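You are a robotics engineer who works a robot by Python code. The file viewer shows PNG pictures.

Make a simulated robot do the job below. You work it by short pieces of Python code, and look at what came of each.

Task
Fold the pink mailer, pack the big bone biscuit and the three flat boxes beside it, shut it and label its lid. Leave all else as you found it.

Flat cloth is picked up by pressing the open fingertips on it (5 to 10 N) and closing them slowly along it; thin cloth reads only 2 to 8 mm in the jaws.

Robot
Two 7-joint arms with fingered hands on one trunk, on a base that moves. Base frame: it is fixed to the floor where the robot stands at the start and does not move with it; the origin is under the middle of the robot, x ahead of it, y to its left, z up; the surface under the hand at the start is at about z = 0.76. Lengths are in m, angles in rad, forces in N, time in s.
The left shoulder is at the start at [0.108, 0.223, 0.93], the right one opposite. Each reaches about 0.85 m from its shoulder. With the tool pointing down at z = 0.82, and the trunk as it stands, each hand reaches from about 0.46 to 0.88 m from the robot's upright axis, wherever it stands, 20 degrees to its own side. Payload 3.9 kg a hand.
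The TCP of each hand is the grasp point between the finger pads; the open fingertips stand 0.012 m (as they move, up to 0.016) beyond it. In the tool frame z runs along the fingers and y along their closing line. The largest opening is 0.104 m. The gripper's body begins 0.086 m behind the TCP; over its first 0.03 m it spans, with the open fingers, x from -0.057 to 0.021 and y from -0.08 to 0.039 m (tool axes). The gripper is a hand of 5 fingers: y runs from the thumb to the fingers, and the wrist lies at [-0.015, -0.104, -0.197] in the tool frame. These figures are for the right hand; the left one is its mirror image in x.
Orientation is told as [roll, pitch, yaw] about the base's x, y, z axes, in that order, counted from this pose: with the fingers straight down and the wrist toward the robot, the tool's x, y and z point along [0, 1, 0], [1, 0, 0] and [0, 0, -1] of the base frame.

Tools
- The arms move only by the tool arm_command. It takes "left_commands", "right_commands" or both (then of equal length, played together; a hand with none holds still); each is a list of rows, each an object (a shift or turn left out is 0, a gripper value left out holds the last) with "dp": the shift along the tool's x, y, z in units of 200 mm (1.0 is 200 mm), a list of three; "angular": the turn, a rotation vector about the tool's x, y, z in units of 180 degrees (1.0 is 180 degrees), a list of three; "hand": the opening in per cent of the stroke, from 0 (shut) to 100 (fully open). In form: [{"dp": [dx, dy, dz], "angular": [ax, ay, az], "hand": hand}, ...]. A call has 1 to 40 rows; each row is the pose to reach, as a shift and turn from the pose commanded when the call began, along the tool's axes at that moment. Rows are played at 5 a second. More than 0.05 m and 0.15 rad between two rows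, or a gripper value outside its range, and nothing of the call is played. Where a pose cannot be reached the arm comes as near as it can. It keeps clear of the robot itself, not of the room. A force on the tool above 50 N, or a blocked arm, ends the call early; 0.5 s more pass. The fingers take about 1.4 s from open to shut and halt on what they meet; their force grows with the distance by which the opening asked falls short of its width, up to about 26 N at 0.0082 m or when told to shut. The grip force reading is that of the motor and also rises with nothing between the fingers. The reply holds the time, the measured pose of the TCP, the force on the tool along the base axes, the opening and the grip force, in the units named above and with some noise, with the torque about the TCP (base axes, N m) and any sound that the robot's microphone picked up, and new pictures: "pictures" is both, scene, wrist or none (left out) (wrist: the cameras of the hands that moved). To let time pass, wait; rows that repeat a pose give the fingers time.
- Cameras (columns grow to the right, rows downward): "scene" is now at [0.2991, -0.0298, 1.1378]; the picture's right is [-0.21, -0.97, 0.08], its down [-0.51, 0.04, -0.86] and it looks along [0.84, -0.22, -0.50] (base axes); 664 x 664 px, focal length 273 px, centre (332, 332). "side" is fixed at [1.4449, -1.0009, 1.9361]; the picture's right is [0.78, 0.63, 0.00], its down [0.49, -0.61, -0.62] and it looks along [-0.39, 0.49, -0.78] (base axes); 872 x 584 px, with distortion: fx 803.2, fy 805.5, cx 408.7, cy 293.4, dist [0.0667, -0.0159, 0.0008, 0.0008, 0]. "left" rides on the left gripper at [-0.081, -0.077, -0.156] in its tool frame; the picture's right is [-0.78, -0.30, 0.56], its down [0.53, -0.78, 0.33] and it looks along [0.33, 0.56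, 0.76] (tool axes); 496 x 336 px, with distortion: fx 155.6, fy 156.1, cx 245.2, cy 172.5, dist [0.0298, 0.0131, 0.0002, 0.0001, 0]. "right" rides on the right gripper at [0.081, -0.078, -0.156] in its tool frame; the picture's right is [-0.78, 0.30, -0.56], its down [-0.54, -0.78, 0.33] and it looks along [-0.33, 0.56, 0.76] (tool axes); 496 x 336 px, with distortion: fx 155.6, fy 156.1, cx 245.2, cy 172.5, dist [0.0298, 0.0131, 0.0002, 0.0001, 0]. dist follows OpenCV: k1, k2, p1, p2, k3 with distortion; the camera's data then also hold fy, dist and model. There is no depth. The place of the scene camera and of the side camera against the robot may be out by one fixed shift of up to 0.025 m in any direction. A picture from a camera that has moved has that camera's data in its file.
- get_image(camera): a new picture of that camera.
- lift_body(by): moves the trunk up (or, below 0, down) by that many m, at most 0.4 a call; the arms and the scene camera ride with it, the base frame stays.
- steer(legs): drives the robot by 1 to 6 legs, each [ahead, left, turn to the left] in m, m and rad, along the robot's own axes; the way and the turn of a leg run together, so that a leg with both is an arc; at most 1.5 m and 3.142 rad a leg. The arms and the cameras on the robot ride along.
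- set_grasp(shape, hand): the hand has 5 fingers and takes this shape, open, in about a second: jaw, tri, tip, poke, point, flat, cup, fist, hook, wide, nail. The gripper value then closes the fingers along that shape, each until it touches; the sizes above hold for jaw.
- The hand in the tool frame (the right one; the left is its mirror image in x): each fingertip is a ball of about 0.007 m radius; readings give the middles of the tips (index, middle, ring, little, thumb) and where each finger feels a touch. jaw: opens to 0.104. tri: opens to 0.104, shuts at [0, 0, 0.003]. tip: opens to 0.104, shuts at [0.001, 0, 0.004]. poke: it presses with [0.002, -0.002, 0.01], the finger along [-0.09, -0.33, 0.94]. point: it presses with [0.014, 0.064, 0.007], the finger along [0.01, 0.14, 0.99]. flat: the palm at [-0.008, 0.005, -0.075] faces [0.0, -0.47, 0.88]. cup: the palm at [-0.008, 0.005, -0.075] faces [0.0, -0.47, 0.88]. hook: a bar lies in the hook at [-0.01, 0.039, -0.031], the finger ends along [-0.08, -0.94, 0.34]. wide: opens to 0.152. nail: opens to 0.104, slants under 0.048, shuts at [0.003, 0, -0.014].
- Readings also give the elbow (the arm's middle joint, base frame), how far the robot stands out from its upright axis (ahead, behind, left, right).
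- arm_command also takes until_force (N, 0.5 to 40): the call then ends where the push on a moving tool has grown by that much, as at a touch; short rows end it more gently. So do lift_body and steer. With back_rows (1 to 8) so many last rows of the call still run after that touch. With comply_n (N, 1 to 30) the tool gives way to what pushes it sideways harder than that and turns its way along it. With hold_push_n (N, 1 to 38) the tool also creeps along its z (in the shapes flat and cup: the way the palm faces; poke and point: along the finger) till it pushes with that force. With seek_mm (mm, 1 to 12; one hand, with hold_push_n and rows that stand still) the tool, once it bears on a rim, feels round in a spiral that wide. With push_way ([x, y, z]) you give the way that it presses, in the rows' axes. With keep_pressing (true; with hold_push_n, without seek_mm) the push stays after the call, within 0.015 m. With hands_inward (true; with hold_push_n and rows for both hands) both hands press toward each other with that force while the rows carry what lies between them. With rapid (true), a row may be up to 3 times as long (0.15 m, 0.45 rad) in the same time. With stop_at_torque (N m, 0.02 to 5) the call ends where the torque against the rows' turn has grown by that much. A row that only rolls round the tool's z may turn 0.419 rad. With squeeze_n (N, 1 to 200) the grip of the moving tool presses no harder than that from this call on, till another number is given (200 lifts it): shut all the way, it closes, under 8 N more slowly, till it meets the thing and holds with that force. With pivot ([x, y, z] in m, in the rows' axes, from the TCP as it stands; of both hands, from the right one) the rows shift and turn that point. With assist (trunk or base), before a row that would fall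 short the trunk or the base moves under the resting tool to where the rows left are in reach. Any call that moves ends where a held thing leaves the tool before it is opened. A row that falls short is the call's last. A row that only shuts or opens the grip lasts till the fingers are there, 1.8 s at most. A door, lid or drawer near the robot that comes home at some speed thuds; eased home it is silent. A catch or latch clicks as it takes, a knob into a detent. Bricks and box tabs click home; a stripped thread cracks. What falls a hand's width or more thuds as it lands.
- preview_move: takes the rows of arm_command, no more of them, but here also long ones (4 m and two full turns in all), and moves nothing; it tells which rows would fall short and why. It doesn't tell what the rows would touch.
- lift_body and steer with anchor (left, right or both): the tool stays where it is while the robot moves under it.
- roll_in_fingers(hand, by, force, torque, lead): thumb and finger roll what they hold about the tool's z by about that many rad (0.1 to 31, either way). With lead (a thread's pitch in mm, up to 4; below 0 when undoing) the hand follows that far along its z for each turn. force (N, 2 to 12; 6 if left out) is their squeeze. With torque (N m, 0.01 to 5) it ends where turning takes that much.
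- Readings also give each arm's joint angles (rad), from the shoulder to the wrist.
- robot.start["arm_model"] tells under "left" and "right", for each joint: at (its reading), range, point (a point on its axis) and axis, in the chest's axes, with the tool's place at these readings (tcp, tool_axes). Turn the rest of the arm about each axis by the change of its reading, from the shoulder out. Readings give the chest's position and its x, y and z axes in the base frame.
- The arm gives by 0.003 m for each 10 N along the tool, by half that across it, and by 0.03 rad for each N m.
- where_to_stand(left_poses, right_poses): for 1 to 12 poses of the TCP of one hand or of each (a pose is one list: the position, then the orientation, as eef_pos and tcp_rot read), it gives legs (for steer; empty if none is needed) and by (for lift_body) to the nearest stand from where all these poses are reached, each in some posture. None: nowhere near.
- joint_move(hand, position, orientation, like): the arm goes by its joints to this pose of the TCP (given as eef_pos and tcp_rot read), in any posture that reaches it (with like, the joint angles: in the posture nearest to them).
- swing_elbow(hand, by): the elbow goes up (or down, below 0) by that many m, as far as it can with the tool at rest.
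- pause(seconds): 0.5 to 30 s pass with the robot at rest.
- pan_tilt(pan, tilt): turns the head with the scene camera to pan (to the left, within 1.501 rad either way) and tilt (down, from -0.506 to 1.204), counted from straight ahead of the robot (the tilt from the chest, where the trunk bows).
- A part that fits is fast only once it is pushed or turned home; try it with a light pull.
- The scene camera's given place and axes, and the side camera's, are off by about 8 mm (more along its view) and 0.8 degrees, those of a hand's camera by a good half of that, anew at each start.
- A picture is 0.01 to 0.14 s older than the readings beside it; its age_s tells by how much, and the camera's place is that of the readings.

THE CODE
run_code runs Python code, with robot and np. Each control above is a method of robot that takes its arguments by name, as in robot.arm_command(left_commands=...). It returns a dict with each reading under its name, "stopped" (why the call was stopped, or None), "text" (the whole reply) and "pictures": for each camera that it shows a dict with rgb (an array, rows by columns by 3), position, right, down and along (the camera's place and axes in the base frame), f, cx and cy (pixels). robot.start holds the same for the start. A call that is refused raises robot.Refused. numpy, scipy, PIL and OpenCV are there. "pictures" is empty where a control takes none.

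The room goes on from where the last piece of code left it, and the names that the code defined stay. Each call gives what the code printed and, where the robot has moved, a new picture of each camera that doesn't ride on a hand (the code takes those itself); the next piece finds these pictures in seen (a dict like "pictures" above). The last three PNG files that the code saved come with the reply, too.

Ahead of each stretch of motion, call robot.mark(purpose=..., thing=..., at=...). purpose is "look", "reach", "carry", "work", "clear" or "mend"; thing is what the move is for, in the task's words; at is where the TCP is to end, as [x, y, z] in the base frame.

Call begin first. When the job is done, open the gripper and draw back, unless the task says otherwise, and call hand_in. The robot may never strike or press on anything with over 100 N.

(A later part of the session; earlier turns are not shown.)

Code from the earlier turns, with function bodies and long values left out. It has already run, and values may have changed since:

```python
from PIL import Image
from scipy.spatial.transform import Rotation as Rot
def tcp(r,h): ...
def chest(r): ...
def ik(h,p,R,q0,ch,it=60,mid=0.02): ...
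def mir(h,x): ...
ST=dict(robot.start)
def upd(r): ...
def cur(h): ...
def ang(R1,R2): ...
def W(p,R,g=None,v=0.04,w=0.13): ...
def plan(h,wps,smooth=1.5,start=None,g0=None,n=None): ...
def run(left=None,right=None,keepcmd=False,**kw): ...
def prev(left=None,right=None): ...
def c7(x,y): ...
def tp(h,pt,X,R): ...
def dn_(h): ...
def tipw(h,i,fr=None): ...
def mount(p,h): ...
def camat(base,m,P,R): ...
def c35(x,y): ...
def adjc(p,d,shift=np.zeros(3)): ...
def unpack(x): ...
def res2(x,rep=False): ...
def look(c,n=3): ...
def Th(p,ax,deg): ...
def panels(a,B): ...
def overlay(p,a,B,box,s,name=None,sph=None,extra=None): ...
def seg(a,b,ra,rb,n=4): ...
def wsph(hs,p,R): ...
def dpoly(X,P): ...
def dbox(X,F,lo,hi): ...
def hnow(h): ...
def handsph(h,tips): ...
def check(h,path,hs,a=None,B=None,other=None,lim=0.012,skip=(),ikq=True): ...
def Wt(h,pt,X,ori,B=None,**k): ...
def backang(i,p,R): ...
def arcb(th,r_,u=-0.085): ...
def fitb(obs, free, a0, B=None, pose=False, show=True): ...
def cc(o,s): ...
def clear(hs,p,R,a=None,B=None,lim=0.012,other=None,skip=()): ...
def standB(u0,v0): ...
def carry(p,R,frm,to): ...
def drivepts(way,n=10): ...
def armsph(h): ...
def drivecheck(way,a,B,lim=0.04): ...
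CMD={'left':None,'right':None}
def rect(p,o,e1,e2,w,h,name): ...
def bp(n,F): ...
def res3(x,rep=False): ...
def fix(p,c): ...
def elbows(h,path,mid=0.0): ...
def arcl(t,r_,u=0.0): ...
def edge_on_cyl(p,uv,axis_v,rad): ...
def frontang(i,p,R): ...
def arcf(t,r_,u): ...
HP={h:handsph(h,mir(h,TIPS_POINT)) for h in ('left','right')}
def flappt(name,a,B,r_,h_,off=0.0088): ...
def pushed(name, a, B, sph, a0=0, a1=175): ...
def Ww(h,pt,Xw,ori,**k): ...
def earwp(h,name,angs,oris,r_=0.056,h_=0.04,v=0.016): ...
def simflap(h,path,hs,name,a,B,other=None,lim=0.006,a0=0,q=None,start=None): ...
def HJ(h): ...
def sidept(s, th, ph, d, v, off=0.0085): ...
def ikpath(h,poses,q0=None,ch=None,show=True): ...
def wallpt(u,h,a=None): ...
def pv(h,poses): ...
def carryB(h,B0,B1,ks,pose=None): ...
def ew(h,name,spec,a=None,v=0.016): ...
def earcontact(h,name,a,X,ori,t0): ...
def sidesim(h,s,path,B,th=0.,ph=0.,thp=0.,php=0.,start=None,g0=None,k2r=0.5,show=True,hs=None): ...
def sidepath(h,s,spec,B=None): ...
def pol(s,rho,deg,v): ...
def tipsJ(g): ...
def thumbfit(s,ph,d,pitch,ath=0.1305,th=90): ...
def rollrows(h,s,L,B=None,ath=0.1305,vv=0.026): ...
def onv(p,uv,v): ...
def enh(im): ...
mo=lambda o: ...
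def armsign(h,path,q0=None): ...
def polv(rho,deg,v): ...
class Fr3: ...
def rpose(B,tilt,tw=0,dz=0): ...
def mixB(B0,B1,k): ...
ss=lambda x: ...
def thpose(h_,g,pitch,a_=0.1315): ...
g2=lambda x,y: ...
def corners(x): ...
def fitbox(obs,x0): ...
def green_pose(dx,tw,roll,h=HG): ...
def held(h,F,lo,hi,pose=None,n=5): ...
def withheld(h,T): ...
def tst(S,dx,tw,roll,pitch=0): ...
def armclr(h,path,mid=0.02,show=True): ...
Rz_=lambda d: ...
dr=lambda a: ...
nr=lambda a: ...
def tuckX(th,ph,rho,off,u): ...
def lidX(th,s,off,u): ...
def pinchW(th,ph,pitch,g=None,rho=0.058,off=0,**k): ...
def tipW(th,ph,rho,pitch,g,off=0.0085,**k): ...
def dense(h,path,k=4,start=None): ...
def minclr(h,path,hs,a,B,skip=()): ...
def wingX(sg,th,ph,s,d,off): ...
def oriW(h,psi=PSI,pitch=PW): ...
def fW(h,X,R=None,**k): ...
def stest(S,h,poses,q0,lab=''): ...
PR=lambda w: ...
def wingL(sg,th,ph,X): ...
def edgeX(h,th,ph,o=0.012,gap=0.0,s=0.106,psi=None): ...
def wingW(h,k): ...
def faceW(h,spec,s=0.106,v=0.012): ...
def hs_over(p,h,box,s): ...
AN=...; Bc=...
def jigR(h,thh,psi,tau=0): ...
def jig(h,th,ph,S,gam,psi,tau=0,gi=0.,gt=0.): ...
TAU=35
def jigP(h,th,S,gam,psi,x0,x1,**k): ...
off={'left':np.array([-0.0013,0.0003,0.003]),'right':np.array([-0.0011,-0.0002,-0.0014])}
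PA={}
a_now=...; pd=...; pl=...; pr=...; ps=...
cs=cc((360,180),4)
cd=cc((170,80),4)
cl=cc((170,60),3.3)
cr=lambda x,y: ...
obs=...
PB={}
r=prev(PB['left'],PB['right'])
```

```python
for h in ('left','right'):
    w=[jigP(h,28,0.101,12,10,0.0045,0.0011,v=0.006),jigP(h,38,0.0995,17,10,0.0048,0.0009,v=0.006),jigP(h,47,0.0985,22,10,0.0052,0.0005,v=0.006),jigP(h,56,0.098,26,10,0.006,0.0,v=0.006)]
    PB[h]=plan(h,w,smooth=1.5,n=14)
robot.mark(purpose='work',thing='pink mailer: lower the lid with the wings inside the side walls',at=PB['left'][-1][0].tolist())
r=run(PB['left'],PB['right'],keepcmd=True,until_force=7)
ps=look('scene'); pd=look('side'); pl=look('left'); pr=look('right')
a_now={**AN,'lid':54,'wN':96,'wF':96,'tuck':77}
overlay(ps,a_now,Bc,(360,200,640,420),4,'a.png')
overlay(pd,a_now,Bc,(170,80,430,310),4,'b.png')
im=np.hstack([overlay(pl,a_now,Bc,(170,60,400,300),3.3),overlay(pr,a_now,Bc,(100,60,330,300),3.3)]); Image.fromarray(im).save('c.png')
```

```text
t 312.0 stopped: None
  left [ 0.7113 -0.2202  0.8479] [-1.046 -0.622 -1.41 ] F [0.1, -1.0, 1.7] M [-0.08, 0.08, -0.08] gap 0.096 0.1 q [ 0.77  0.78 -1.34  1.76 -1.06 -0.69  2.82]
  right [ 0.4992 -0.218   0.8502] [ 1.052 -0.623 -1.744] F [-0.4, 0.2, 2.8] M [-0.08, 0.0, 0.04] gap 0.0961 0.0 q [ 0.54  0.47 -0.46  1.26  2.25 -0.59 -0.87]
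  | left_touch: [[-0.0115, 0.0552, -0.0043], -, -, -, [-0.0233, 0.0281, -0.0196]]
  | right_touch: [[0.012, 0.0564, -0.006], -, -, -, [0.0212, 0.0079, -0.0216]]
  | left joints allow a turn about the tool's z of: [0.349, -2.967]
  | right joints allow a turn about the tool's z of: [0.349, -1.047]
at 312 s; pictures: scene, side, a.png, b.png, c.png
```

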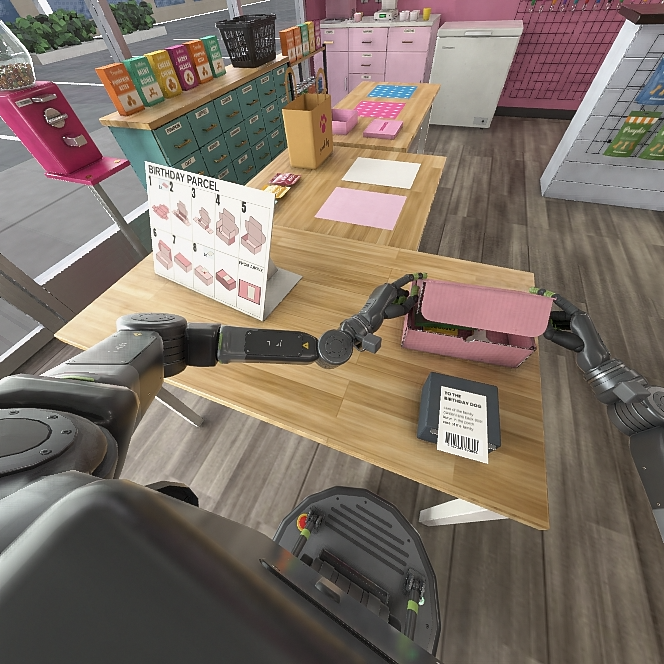

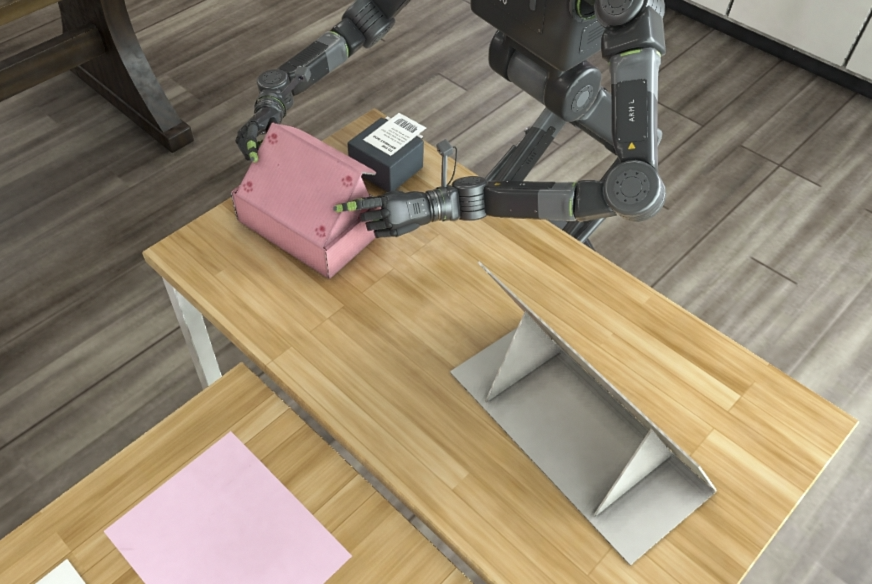

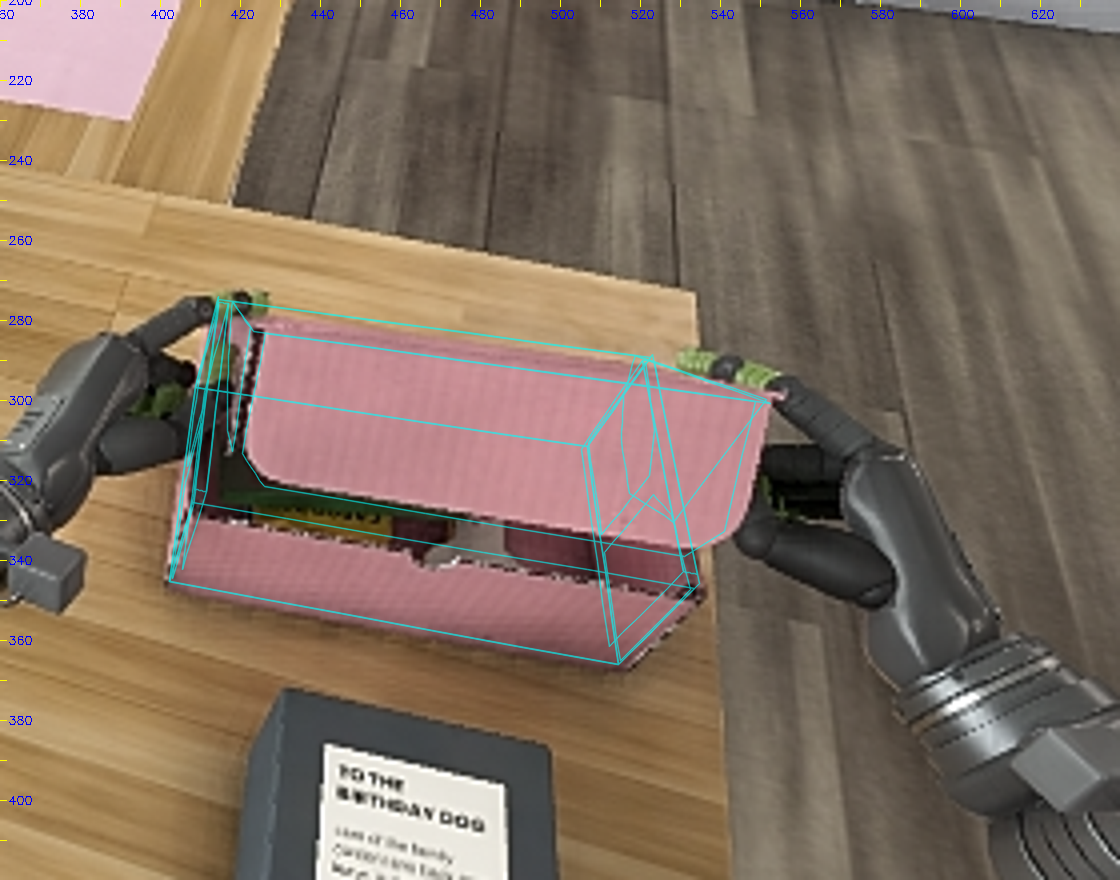

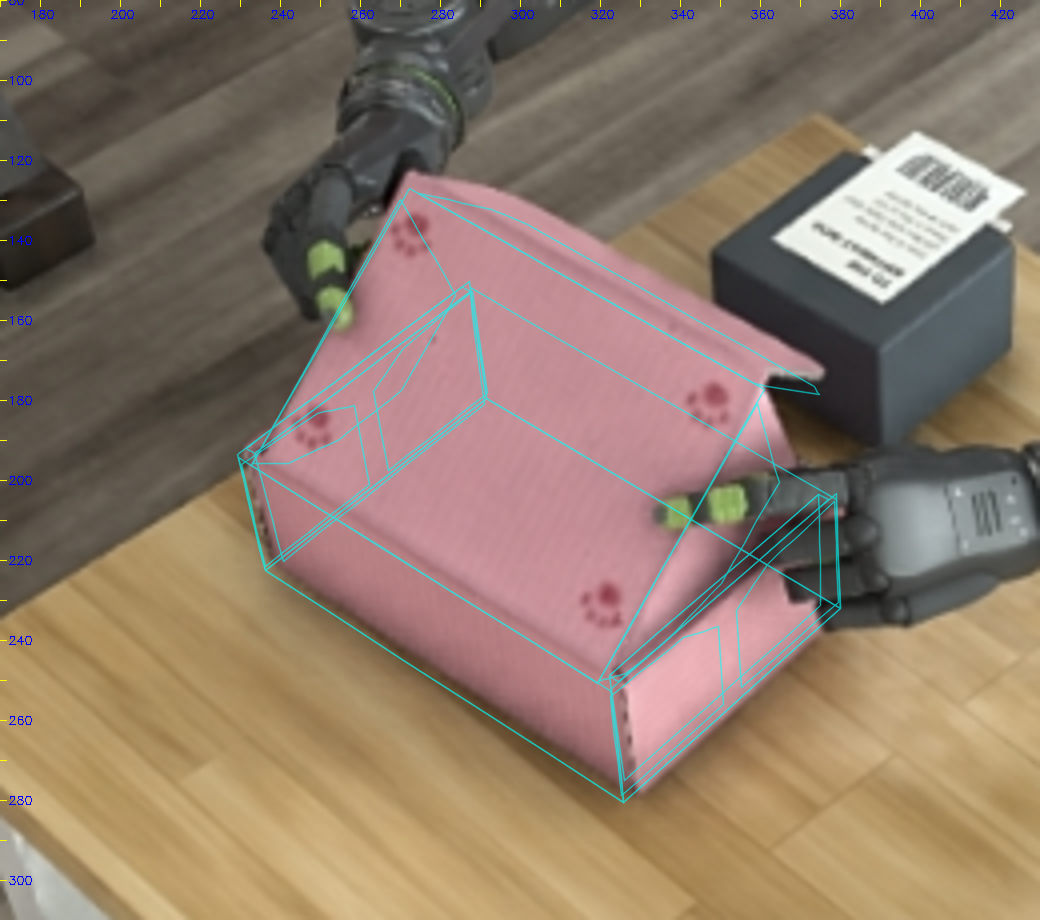

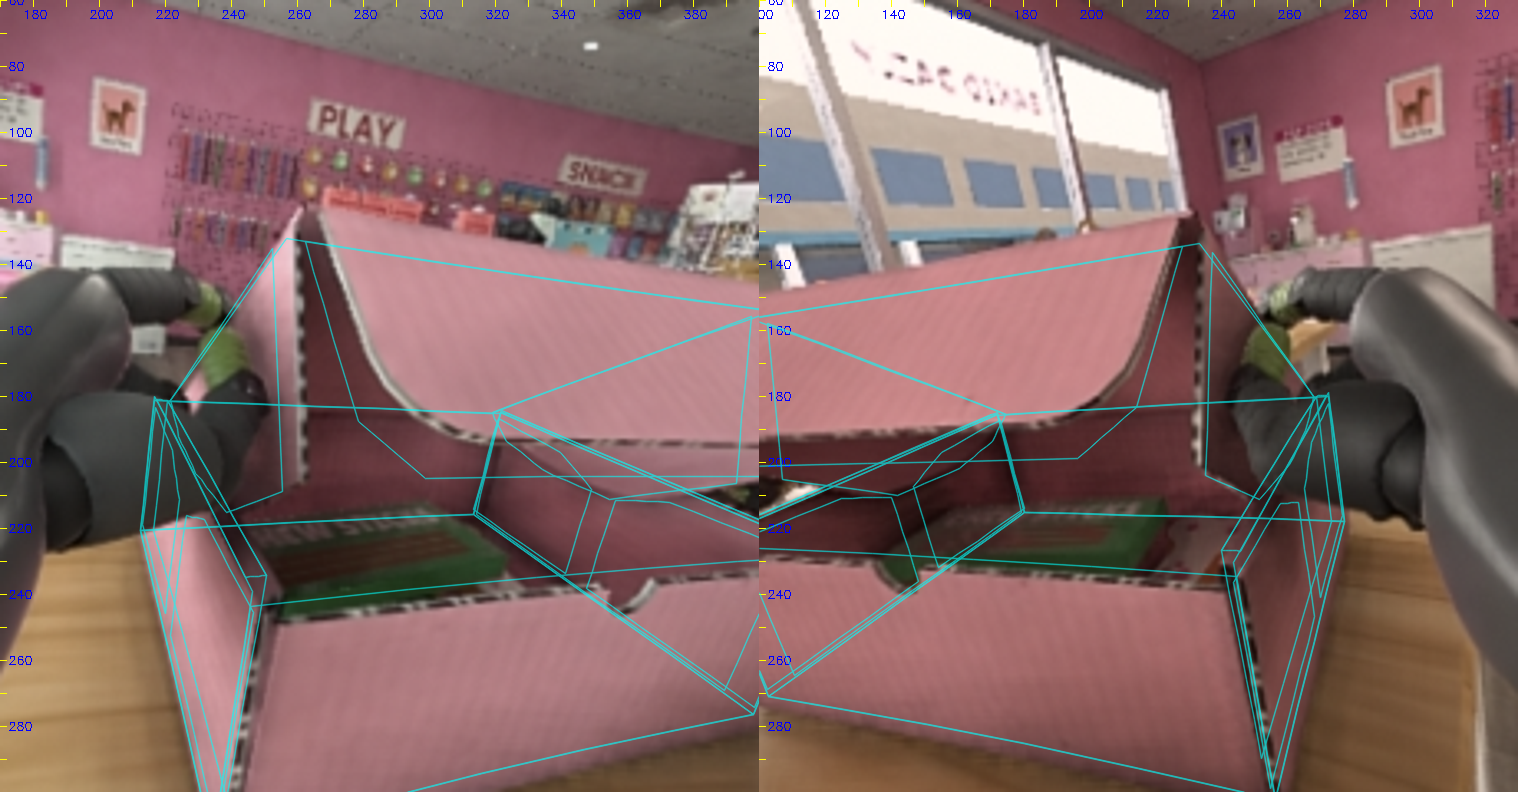

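```python
cs=cc((360,200),4)
overlay(ps,None,Bc,(385,260,575,385),6,'a.png')
overlay(pd,None,Bc,(215,110,400,295),6,'b.png')
for h in ('left','right'):
    print(h,np.round(Bc.R.T@(tcp(ST,h)[0]-CMD[h][0]),4), np.round(Rot.from_matrix(CMD[h][1].T@tcp(ST,h)[1]).as_rotvec(),4), tipw(h,0), tipw(h,4))
obs=[(ps,'lid',1,cs(783,394)),(pd,'lid',1,cd(412,174)),(pd,'lid',2,cd(765,376)),
     (ps,'tuck',3,cs(272,486)),(ps,'tuck',2,cs(700,546)),(ps,'floor',2,cs(170,584)),(ps,'floor',3,cs(625,668)),(pd,'floor',0,cd(270,566)),(pd,'floor',1,cd(636,793)),
     (pl,'wF',4,cl(302,484)),(pr,'wN',4,cr(1197,468)),(pl,'lid',2,cl(305,210)),(pr,'lid',1,cr(1192,214)),(pl,'tuck',3,cl(462,440)),(pr,'tuck',2,cr(1055,425))]
a1,B1=fitb(obs,['lid','tuck','wN','wF'],a_now,Bc,pose=True)
im=np.hstack([overlay(pl,a1,B1,(170,60,400,300),3.3),overlay(pr,a1,B1,(100,60,330,300),3.3)]); Image.fromarray(im).save('c.png')
```

```text
left [ 0.0006 -0.002   0.0002] [ 0.0084 -0.      0.0105] [ 0.1056 -0.017   0.1304] [0.1217 0.0212 0.1265]
right [-0.0005  0.0004  0.0025] [-0.002  -0.0021 -0.0057] [-0.1071 -0.015   0.1329] [-0.1225  0.0231  0.1291]
{'lid': 50.9, 'tuck': 75.5, 'wN': 95.9, 'wF': 96.5} pose [-0.7  7.6  0.4] res [-0.2, 0.5, -0.8, -0.0, 0.3, -0.6, -0.3, -0.8, 0.8, 1.5, -0.1, 2.4, -0.7, 1.9, 1.0, -0.9, -0.2, -0.6, -0.2, -1.6, 0.2, -2.1, -2.4, 1.3, 1.2, 1.8, 0.3, 0.9, 0.2, -0.5]
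at 312 s; pictures: a.png, b.png, c.png
```

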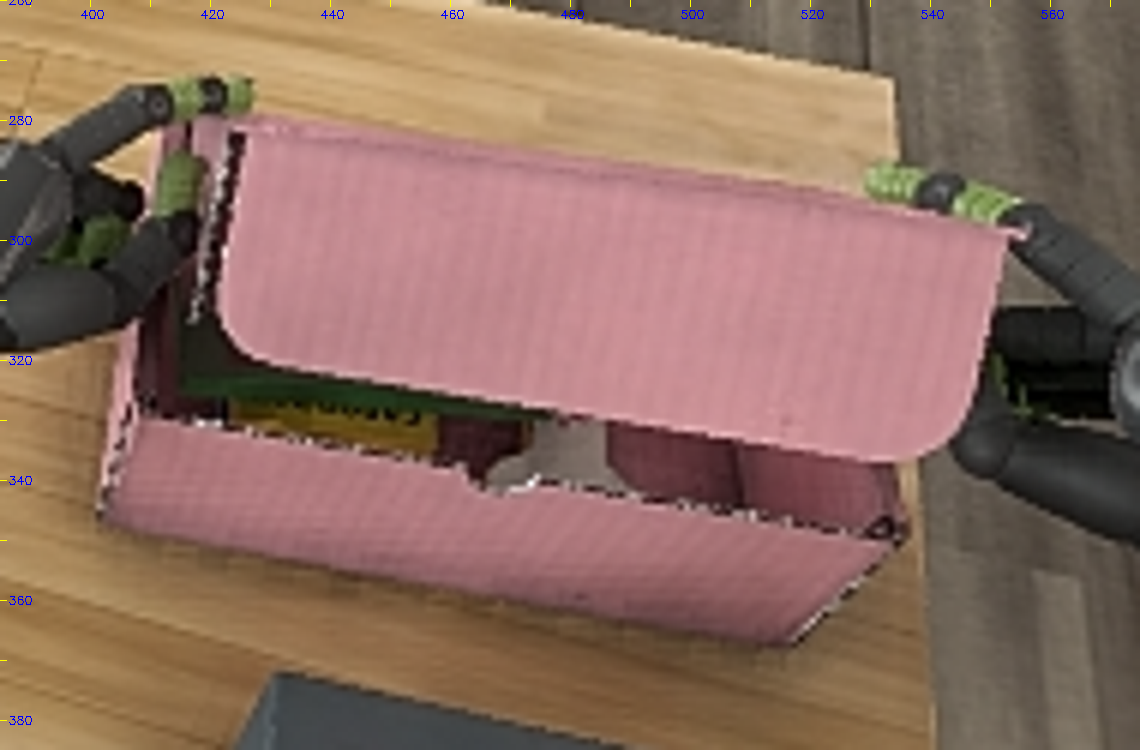

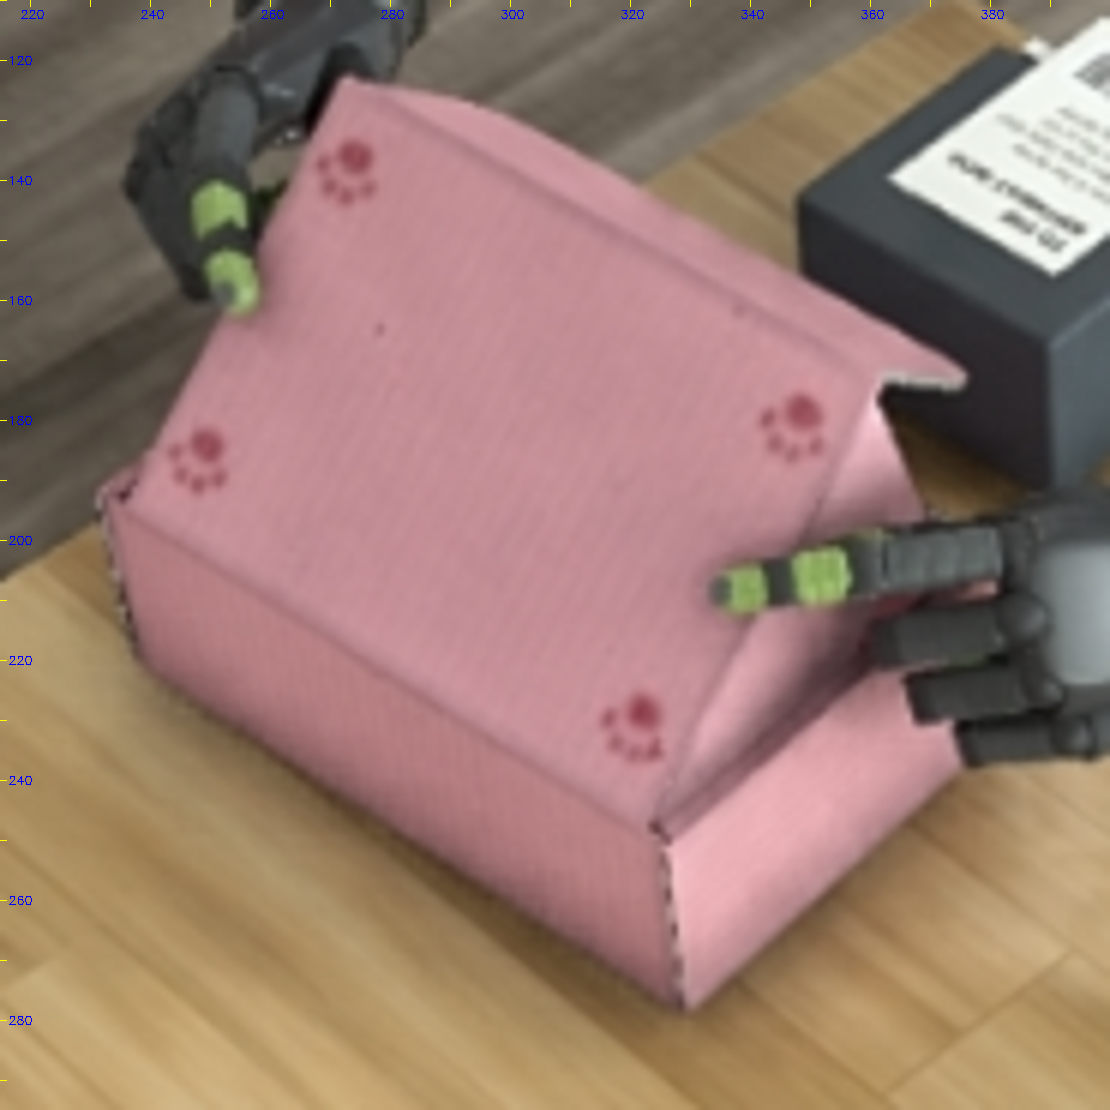

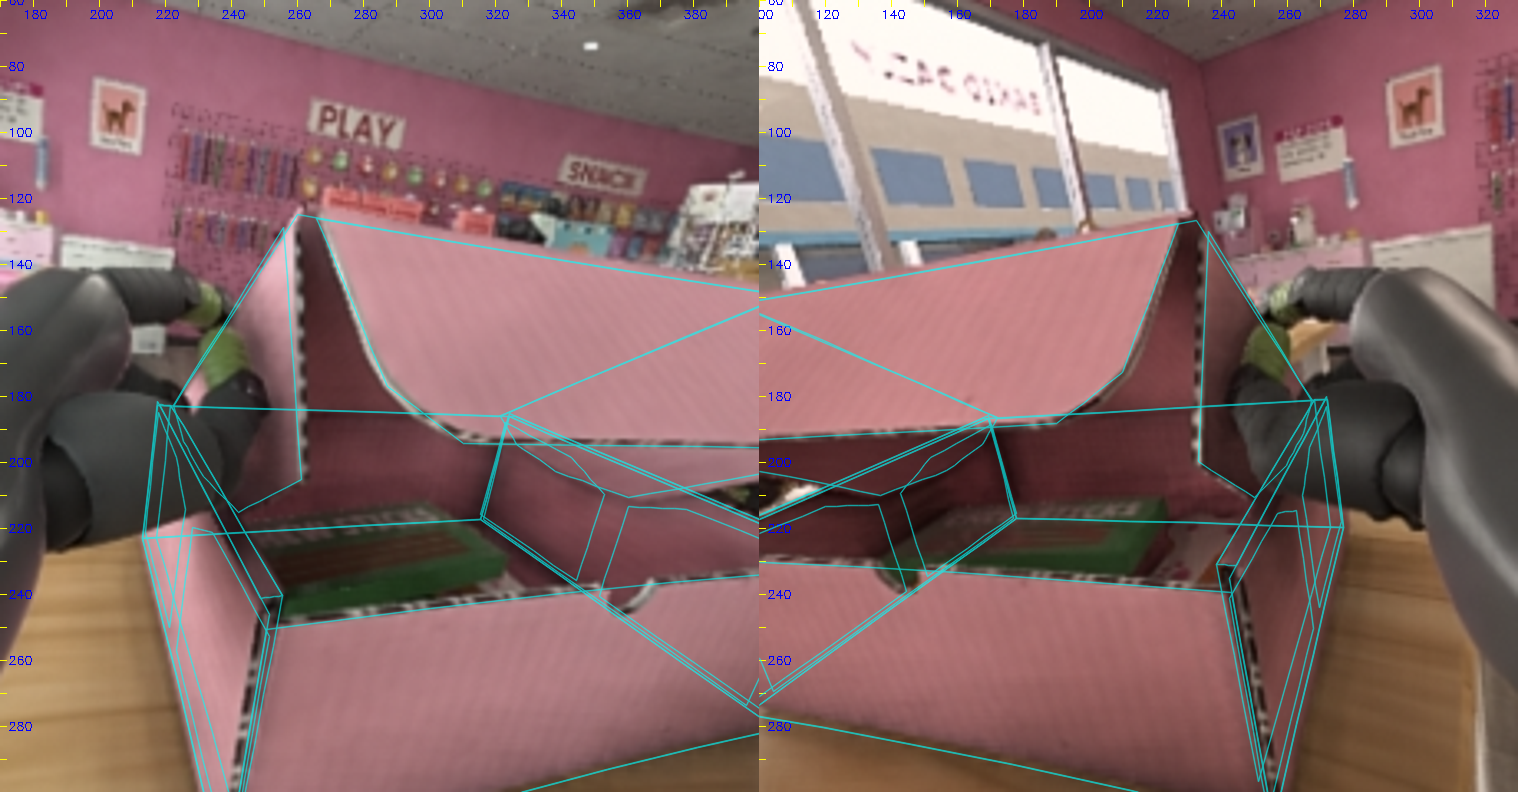

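```python
Bc=B1; AN.update(lid=51,tuck=75.5,wN=96,wF=96); print(Bc.c,Bc.yaw)
aw=lambda th,ph,w=90.5:{**AN,'lid':th,'tuck':ph,'wN':w,'wF':w}
qL=np.array(ST['left_joint angles']); qR=np.array(ST['right_joint angles']); ch=chest(ST)
for yaw in (-150,-165,-180):
  for pit,roll in ((15,0),(22,0),(22,-12),(22,12)):
    R=Bc.ori(yaw,pit,roll); out=[]
    for th in (52,67,90):
        w=fW('left',lidX(th,0.055,0.0088,0.03),R)
        hs=HP['left']; Sx=wsph(hs,w['p'],R); Pn=panels(aw(th,90),Bc)
        m=[i for i,n in enumerate(hs[1]) if not n.startswith('idx')]
        d=min((dpoly(Sx[m,:3],Pn[k])-Sx[m,3]).min() for k in ('lid','tuck','sF','back'))
        q,e,an,P=ik('left',w['p'],R,qL,ch,80)
        out.append((int(d*1000),round(e,3)))
    print(yaw,pit,roll,out,np.round(q,2),'rot',round(np.degrees(ang(cur('left')[1],R))))
for yaw in (-45,-60,-75):
  for pit in (25,32,40):
    R=Bc.ori(yaw,pit); out=[]
    for th,ph in ((54,76),(56,106),(67,104)):
        w=fW('right',tuckX(th,ph,0.05,0.0088,0.01),R)
        hs=HP['right']; Sx=wsph(hs,w['p'],R); Pn=panels(aw(th,ph),Bc)
        m=[i for i,n in enumerate(hs[1]) if not n.startswith('idx')]; mi=[i for i,n in enumerate(hs[1]) if n.startswith('idx')]
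        d=min((dpoly(Sx[m,:3],Pn[k])-Sx[m,3]).min() for k in ('lid','tuck','sN','front'))
        di=(dpoly(Sx[mi,:3],Pn['tuck'])-Sx[mi,3]).min(); df=(dpoly(Sx[:,:3],Pn['front'])-Sx[:,3]).min()
        q,e,an,P=ik('right',w['p'],R,qR,ch,80)
        out.append((int(d*1000),round(di*1000,1),int(df*1000),round(e,3)))
    print(yaw,pit,out,np.round(q,2),'rot',round(np.degrees(ang(cur('right')[1],R))),{k:v for k,v in clear(hs,w['p'],R,None,Bc,0.03).items()})
```

```text
[ 0.60454799 -0.23902979  0.7629511 ] 0.00715778346576915
-150 15 0 [(-9, np.float64(0.0)), (-3, np.float64(0.0)), (11, np.float64(0.0))] [ 1.84  0.5  -2.38  1.52 -0.19 -0.04  2.06] rot 70
-150 22 0 [(-12, np.float64(0.0)), (-10, np.float64(0.0)), (3, np.float64(0.0))] [ 1.67  0.61 -2.18  1.53 -0.44 -0.09  2.12] rot 65
-150 22 -12 [(-11, np.float64(0.0)), (-9, np.float64(0.0)), (1, np.float64(0.0))] [ 1.49  0.67 -1.91  1.44 -0.73  0.15  2.42] rot 59
-150 22 12 [(-13, np.float64(0.0)), (-10, np.float64(0.0)), (2, np.float64(0.0))] [ 1.72  0.59 -2.23  1.62 -0.2  -0.27  1.74] rot 73
-165 15 0 [(-3, np.float64(0.0)), (2, np.float64(0.0)), (11, np.float64(0.0))] [ 1.35  0.61 -1.54  1.27 -1.16  0.59  2.38] rot 79
-165 22 0 [(-9, np.float64(0.0)), (-4, np.float64(0.0)), (3, np.float64(0.0))] [ 1.08  0.6  -1.15  1.27 -1.32  0.67  2.28] rot 74
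-165 22 -12 [(-8, np.float64(0.0)), (-3, np.float64(0.0)), (1, np.float64(0.0))] [ 1.05  0.53 -1.04  1.12 -1.23  0.84  2.28] rot 70
-165 22 12 [(-10, np.float64(0.0)), (-5, np.float64(0.0)), (2, np.float64(0.0))] [ 1.22  0.67 -1.43  1.39 -1.37  0.41  2.32] rot 80
-180 15 0 [(6, np.float64(0.0)), (8, np.float64(0.0)), (11, np.float64(0.0))] [ 1.27  0.45 -1.27  0.91 -1.08  1.    1.94] rot 89
-180 22 0 [(0, np.float64(0.0)), (1, np.float64(0.0)), (3, np.float64(0.0))] [ 1.16  0.43 -1.1   0.87 -1.07  1.02  1.82] rot 85
-180 22 -12 [(1, np.float64(0.0)), (2, np.float64(0.0)), (1, np.float64(0.0))] [ 1.19  0.31 -1.    0.6  -1.1   1.23  1.86] rot 82
-180 22 12 [(-1, np.float64(0.034)), (0, np.float64(0.032)), (2, np.float64(0.03))] [ 1.84  0.43 -2.55  1.48 -1.57 -0.37  2.98] rot 89
-45 25 [(14, np.float64(0.6), 58, np.float64(0.0)), (9, np.float64(0.5), 35, np.float64(0.0)), (6, np.float64(0.5), 5, np.float64(0.0))] [ 0.84  0.79 -1.05  1.76  1.39 -0.53 -0.41] rot 57 {}
-45 32 [(9, np.float64(0.5), 58, np.float64(0.0)), (8, np.float64(0.4), 35, np.float64(0.0)), (7, np.float64(0.5), 5, np.float64(0.0))] [ 0.69  0.75 -0.91  1.72  1.55 -0.46 -0.67] rot 53 {'printer': ('th1', 27)}
-45 40 [(3, np.float64(0.5), 54, np.float64(0.0)), (6, np.float64(0.4), 25, np.float64(0.0)), (3, np.float64(0.5), 3, np.float64(0.0))] [ 0.5   0.65 -0.7   1.66  1.76 -0.49 -1.04] rot 50 {'printer': ('th1', 20)}
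-60 25 [(26, np.float64(0.6), 58, np.float64(0.0)), (30, np.float64(0.5), 35, np.float64(0.0)), (26, np.float64(0.5), 5, np.float64(0.0))] [ 0.61  0.72 -0.86  1.96  0.67 -0.66  0.23] rot 53 {'printer': ('th2', 26)}
-60 32 [(21, np.float64(0.6), 58, np.float64(0.0)), (28, np.float64(0.5), 35, np.float64(0.0)), (22, np.float64(0.5), 5, np.float64(0.0))] [ 0.44  0.65 -0.71  1.93  0.7  -0.54  0.05] rot 50 {'printer': ('th1', 15)}
-60 40 [(15, np.float64(0.5), 58, np.float64(0.0)), (26, np.float64(0.5), 33, np.float64(0.0)), (18, np.float64(0.5), 5, np.float64(0.0))] [ 1.04  0.86 -1.62  1.87  2.3   0.36 -1.17] rot 47 {'printer': ('th1', 3), 'label': ('cam', 25)}
-75 25 [(33, np.float64(0.6), 58, np.float64(0.008)), (41, np.float64(0.5), 35, np.float64(0.006)), (35, np.float64(0.6), 5, np.float64(0.003))] [ 1.85  0.46 -2.55  2.07  2.84  0.94 -0.81] rot 53 {'printer': ('th2', 22)}
-75 32 [(30, np.float64(0.6), 58, np.float64(0.0)), (40, np.float64(0.5), 35, np.float64(0.0)), (33, np.float64(0.6), 5, np.float64(0.0))] [ 1.29  0.76 -1.9   2.05  2.81  0.87 -1.4 ] rot 51 {'printer': ('th2', 12)}
-75 40 [(27, np.float64(0.5), 58, np.float64(0.0)), (38, np.float64(0.5), 35, np.float64(0.0)), (31, np.float64(0.5), 5, np.float64(0.0))] [ 0.97  0.79 -1.61  1.99  2.54  0.78 -1.43] rot 49 {'printer': ('th1', -1), 'label': ('cam', 23)}
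at 312 s; pictures: none, as the robot has not moved
```

```python
res=[]
hs=HP['left']; m=[i for i,n in enumerate(hs[1]) if not n.startswith('idx')]
for yaw in (-135,-150,-160,-170,-180):
  for pit in (-10,-3,4,11):
   for roll in (-30,-15,0,15):
    R=Bc.ori(yaw,pit,roll); out=[]; q=qL.copy(); ok=True
    for th in (52,67,90):
        w=fW('left',lidX(th,0.057,0.0088,0.03),R)
        Sx=wsph(hs,w['p'],R); Pn=panels(aw(th,90),Bc)
        d=min((dpoly(Sx[m,:3],Pn[k])-Sx[m,3]).min() for k in ('lid','tuck','sF','back')); out.append(int(d*1000))
    if min(out)<7: continue
    for th in (52,90):
        w=fW('left',lidX(th,0.057,0.0088,0.03),R); q,e,an,P=ik('left',w['p'],R,q,ch,80); ok&=e<0.001
    res.append((round(np.degrees(ang(cur('left')[1],R))),yaw,pit,roll,out,ok,np.round(q,2),np.round(P[3],2)))
for x in sorted(res,key=lambda x:x[0])[:30]: print(x)
print([ (np.round(j['range'],2)) for j in robot.start['arm_model']['left']['joints']] if 'joints' in robot.start['arm_model']['left'] else robot.start['arm_model']['left'])
```

```text
(73, -135, -10, -30, [10, 17, 14], np.True_, array([ 1.84,  0.34, -2.44,  1.11, -0.11,  0.67,  2.62]), array([ 0.98, -0.06,  1.18]))
(76, -135, -10, -15, [8, 20, 28], np.True_, array([ 1.99,  0.26, -2.55,  1.29, -0.38,  0.47,  2.88]), array([ 0.96, -0.05,  1.23]))
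(77, -150, -3, -30, [11, 18, 9], np.True_, array([ 1.57,  0.42, -1.93,  0.91, -0.56,  0.92,  2.55]), array([ 1.  , -0.06,  1.11]))
(79, -150, -3, -15, [8, 18, 23], np.True_, array([ 1.87,  0.35, -2.4 ,  1.18, -0.31,  0.57,  2.47]), array([ 0.99, -0.06,  1.19]))
(79, -160, 4, -15, [7, 14, 18], np.True_, array([ 1.58,  0.48, -1.89,  1.07, -0.75,  0.75,  2.43]), array([ 1.02, -0.06,  1.11]))
(83, -150, -10, -30, [18, 24, 14], np.True_, array([ 1.59,  0.3 , -1.99,  0.7 , -0.53,  1.11,  2.54]), array([ 0.96, -0.06,  1.11]))
(84, -160, -3, -30, [17, 22, 9], np.True_, array([ 1.42,  0.26, -1.5 ,  0.53, -0.9 ,  1.29,  2.4 ]), array([ 0.95, -0.06,  1.07]))
(85, -150, -10, -15, [15, 25, 28], np.True_, array([ 1.88,  0.25, -2.45,  1.05, -0.31,  0.73,  2.52]), array([ 0.96, -0.06,  1.2 ]))
(85, -160, -3, -15, [14, 21, 23], np.True_, array([ 1.67,  0.38, -2.04,  0.97, -0.66,  0.85,  2.44]), array([ 0.99, -0.06,  1.14]))
(87, -170, 4, -15, [13, 18, 17], np.True_, array([ 1.4 ,  0.38, -1.45,  0.81, -1.04,  1.1 ,  2.28]), array([ 0.99, -0.05,  1.06]))
(88, -150, -10, 0, [10, 22, 32], np.True_, array([ 2.02,  0.2 , -2.54,  1.29, -0.64,  0.47,  2.83]), array([ 0.94, -0.05,  1.24]))
(88, -160, -3, 0, [9, 18, 28], np.True_, array([ 1.96,  0.28, -2.51,  1.26, -0.37,  0.44,  2.33]), array([ 0.97, -0.05,  1.22]))
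(89, -180, 11, -15, [12, 14, 11], np.False_, array([ 1.33,  0.23, -1.16,  0.45, -1.13,  1.33,  1.95]), array([ 0.94, -0.05,  1.04]))
(90, -170, 4, 0, [9, 15, 23], np.True_, array([ 1.6 ,  0.49, -1.87,  1.15, -0.94,  0.7 ,  2.32]), array([ 1.03, -0.06,  1.12]))
(91, -160, -10, -30, [24, 28, 14], np.False_, array([ 1.46,  0.01, -1.46,  0.07, -1.01,  1.52,  2.26]), array([ 0.87, -0.05,  1.08]))
(91, -160, -10, -15, [21, 27, 28], np.True_, array([ 1.71,  0.27, -2.14,  0.83, -0.59,  0.99,  2.44]), array([ 0.96, -0.06,  1.15]))
(92, -180, 11, 0, [9, 12, 15], np.True_, array([ 1.24,  0.42, -1.14,  0.93, -1.29,  1.08,  2.04]), array([ 1.01, -0.04,  1.02]))
(93, -170, -3, -30, [23, 26, 9], np.False_, array([ 1.42,  0.14, -1.37,  0.3 , -1.02,  1.48,  2.21]), array([ 0.91, -0.05,  1.07]))
(93, -170, -3, -15, [20, 25, 23], np.True_, array([ 1.51,  0.3 , -1.67,  0.69, -0.92,  1.16,  2.27]), array([ 0.96, -0.06,  1.09]))
(94, -160, -10, 0, [15, 24, 32], np.True_, array([ 1.97,  0.21, -2.51,  1.17, -0.49,  0.58,  2.49]), array([ 0.95, -0.05,  1.23]))
(95, -170, -3, 0, [15, 22, 28], np.True_, array([ 1.75,  0.39, -2.11,  1.1 , -0.78,  0.71,  2.33]), array([ 0.99, -0.06,  1.16]))
(95, -180, 4, -15, [19, 22, 17], np.False_, array([ 1.4 ,  0.14, -1.24,  0.31, -1.16,  1.4 ,  1.95]), array([ 0.91, -0.05,  1.07]))
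(96, -180, 4, 0, [15, 19, 22], np.True_, array([ 1.37,  0.41, -1.36,  0.93, -1.24,  1.06,  2.13]), array([ 1.  , -0.05,  1.06]))
(98, -160, -10, 15, [8, 19, 30], np.True_, array([ 1.92,  0.33, -2.25,  1.42,  1.63, -0.59,  0.08]), array([ 0.98, -0.05,  1.21]))
(98, -170, -3, 15, [8, 17, 26], np.True_, array([ 2.01,  0.27, -2.54,  1.38, -0.62,  0.25,  2.33]), array([ 0.97, -0.05,  1.24]))
(99, -170, -10, -30, [28, 30, 14], np.False_, array([ 1.47,  0.11, -1.49,  0.3 , -0.99,  1.53,  2.25]), array([ 0.9 , -0.05,  1.08]))
(99, -170, -10, -15, [25, 29, 28], np.True_, array([ 1.5 ,  0.18, -1.55,  0.52, -1.11,  1.33,  2.29]), array([ 0.92, -0.06,  1.09]))
(100, -170, -10, 0, [19, 26, 32], np.True_, array([ 1.84,  0.27, -2.28,  1.03, -0.66,  0.78,  2.34]), array([ 0.96, -0.06,  1.19]))
(100, -180, -3, -15, [24, 27, 23], np.False_, array([ 1.46,  0.08, -1.35,  0.26, -1.17,  1.44,  1.98]), array([ 0.89, -0.05,  1.08]))
(100, -180, 4, 15, [10, 15, 21], np.True_, array([ 1.53,  0.54, -1.73,  1.25, -1.21,  0.65,  2.21]), array([ 1.04, -0.05,  1.1 ]))
{'at': [1.98112, 0.43302, -1.08507, 2.14571, 1.20445, -2.01271, 1.49819], 'range': [[-1.15192, 2.96706], [-0.40143, 2.56563], [-2.56563, 2.56563], [0.03491, 2.51327], [-2.86234, 2.86234], [-2.00713, 2.00713], [-3.00197, 3.00197]], 'point': [[0.0377, 0.1545, -0.0001], [0.0377, 0.224, -0.0002], [0.1195, 0.2653, 0.0356], [0.3132, 0.3455, 0.1305], [0.2975, 0.2566, 0.1706], [0.2308, 0.0712, 0.2296], [0.2771, 0.0712, 0.1999]], 'axis': [[-0.0004, -1.0, 0.001], [-0.4011, 0.0011, 0.916], [-0.8317, -0.4196, -0.3637], [0.534, -0.4246, -0.7311], [0.3244, 0.9015, -0.2866], [-0.5378, -0.0736, -0.8399], [-0.8422, 0.0001, 0.5392]], 'slides': [False, False, False, False, False, False, False], 'tcp': [0.3973, 0.0561, 0.081], 'tool_axes': [[-0.0005, 1.0, -0.001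], [0.9375, 0.0008, 0.3481], [0.3481, -0.0007, -0.9375]]}
at 312 s; pictures: none, as the robot has not moved
```

```python
RL=Bc.ori(-152,-2,-18); SL=0.058; UL=0.025
def about(h,Rn,pt):
    p,R=cur(h); x=p+R@np.array(pt); return x-Rn@np.array(pt)
def sl(R0,R1,f): return R0@Rot.from_rotvec(Rot.from_matrix(R0.T@R1).as_rotvec()*f).as_matrix()
R1r=jigR('right',30,-3,TAU); R1l=jigR('left',30,-3,TAU)
wr=[W(about('right',R1r,[0.012,0.0564,-0.006]),R1r,w=0.1)]
wl=[W(about('left',R1l,[-0.0115,0.0552,-0.0043])+Bc.R@np.r_[0.002,0.003*nr(51)],R1l,w=0.1),
    fW('left',lidX(51,0.088,0.022,0.110),sl(R1l,RL,0.25),v=0.02),fW('left',lidX(51,0.072,0.032,0.078),sl(R1l,RL,0.68),v=0.02),
    fW('left',lidX(51,SL,0.02,UL+0.004),RL,v=0.02),fW('left',lidX(54,SL,0.0088,UL),RL,v=0.006)]
PL=plan('left',wl,smooth=1.5); PR=plan('right',wr,smooth=1.5)
print(len(PL),len(PR))
check('left',PL,HP['left'],aw(51,75.5),Bc,lim=0.008); check('right',PR,HP['right'],aw(51,75.5),Bc,lim=0.008)
r=prev(PL,PR)
```

```text
16 4
    left 0 {'lid': ('idx3', -2), 'wF': ('idx3', -3)}
    left 1 {'lid': ('idx3', -1), 'wF': ('idx3', -1)}
    left 2 {'lid': ('idx3', 1), 'wF': ('idx3', 1)}
    left 3 {'lid': ('idx3', 6), 'wF': ('idx3', 6)}
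    left 13 {'lid': ('idx3', 4)}
    left 14 {'lid': ('idx3', -1)}
    left 15 {'lid': ('idx3', -3)}
    left 16 rows, end q [ 1.81  0.36 -2.24  1.03 -0.41  0.75  2.49] elbow [ 0.99 -0.06  1.18]
    right 0 {'lid': ('idx3', -4), 'wN': ('idx3', -4)}
    right 1 {'lid': ('idx3', -3), 'wN': ('idx3', -4)}
    right 2 {'lid': ('idx3', -3), 'wN': ('idx3', -4)}
    right 3 {'lid': ('idx3', -4), 'wN': ('idx3', -4)}
    right 4 rows, end q [ 0.68  0.49 -0.48  1.15  2.03 -0.82 -0.63] elbow [0.34 0.22 0.91]
16 rows: every row is in reach
left fingertips at the last pose, as now bent (base frame): [[0.633, -0.277, 0.881], [0.71, -0.282, 0.932], [0.719, -0.296, 0.932], [0.726, -0.307, 0.932], [0.66, -0.268, 0.909]]
right fingertips at the last pose, as now bent (base frame): [[0.501, -0.262, 0.892], [0.436, -0.198, 0.873], [0.423, -0.201, 0.864], [0.413, -0.204, 0.857], [0.479, -0.227, 0.895]]
at 312 s; pictures: scene, side
```

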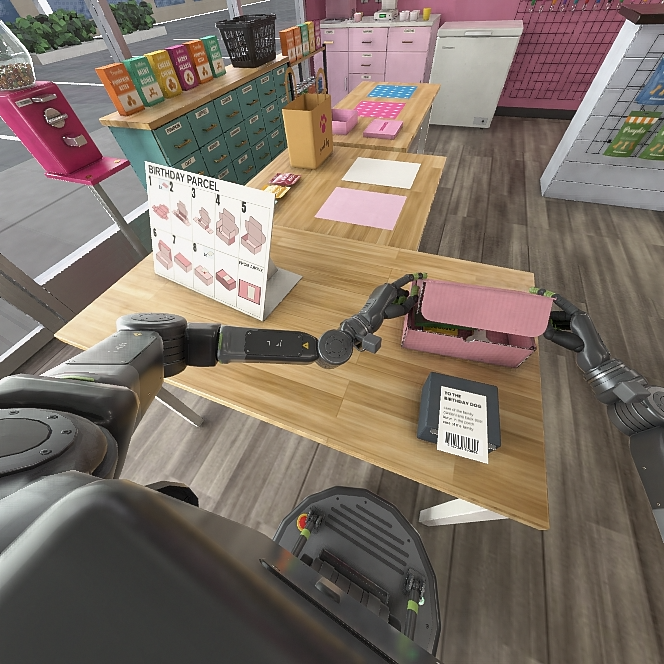

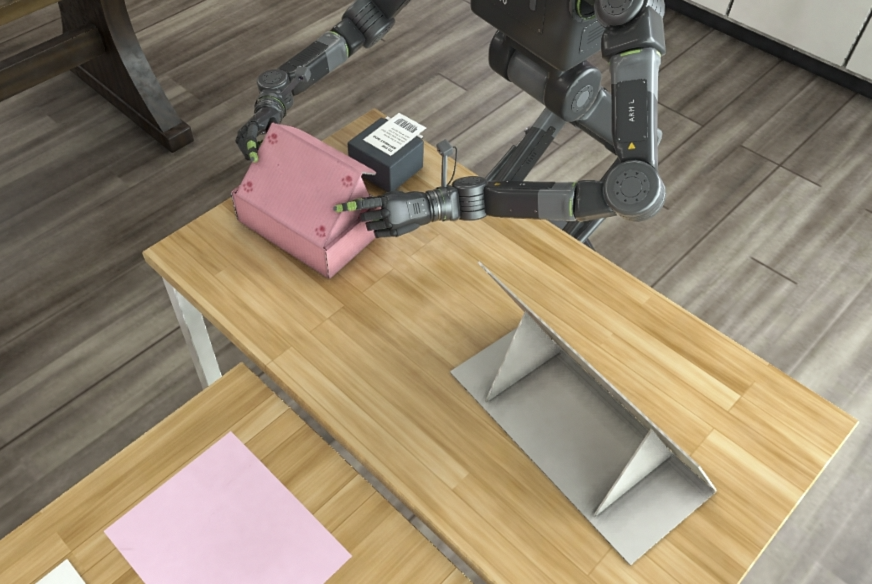

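```python
robot.mark(purpose='reach',thing='pink mailer: lid top, to hold it while the tuck flap is folded',at=PL[-1][0].tolist())
r=run(PL,PR,keepcmd=True)
ps=look('scene'); pd=look('side'); pl=look('left'); pr=look('right')
a_now=aw(52,75.5)
overlay(ps,a_now,Bc,(360,200,640,420),4,'a.png')
overlay(pd,a_now,Bc,(170,80,430,310),4,'b.png')
overlay(pr,a_now,Bc,(100,60,330,300),3.3,'c.png')
for h in ('left','right'):
    print(h,np.round(Bc.R.T@(tcp(ST,h)[0]-CMD[h][0]),4), tipw(h,0), tipw(h,4))
```

```text
t 315.6 stopped: None
  left [ 0.6933 -0.2611  0.8783] [-0.309  0.04  -2.664] F [0.8, 0.2, -0.6] M [0.0, 0.02, -0.01] gap 0.096 0.1 q [ 1.82  0.37 -2.24  1.05 -0.42  0.75  2.49]
  right [ 0.4884 -0.2128  0.8529] [ 0.934 -0.497 -1.517] F [0.4, -1.0, 2.5] M [-0.01, -0.02, 0.0] gap 0.0 0.1 q [ 0.71  0.57 -0.62  1.19  2.18 -0.74 -0.68]
  | left_touch: [[-0.0162, 0.0617, 0.0042], -, -, -, -]
  | right_touch: [[0.0134, 0.0579, 0.0003], -, -, -, -]
  | left joints allow a turn about the tool's z of: [0.524, -0.349]
  | right joints allow a turn about the tool's z of: [0.349, -0.698]
left [ 0.001  -0.0014 -0.0006] [ 0.0263 -0.0391  0.1169] [ 0.0563 -0.0291  0.1456]
right [-0.0007  0.0001 -0.    ] [-0.1057 -0.0222  0.1305] [-0.1277  0.0141  0.13  ]
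at 316 s; pictures: scene, side, a.png, b.png, c.png
```

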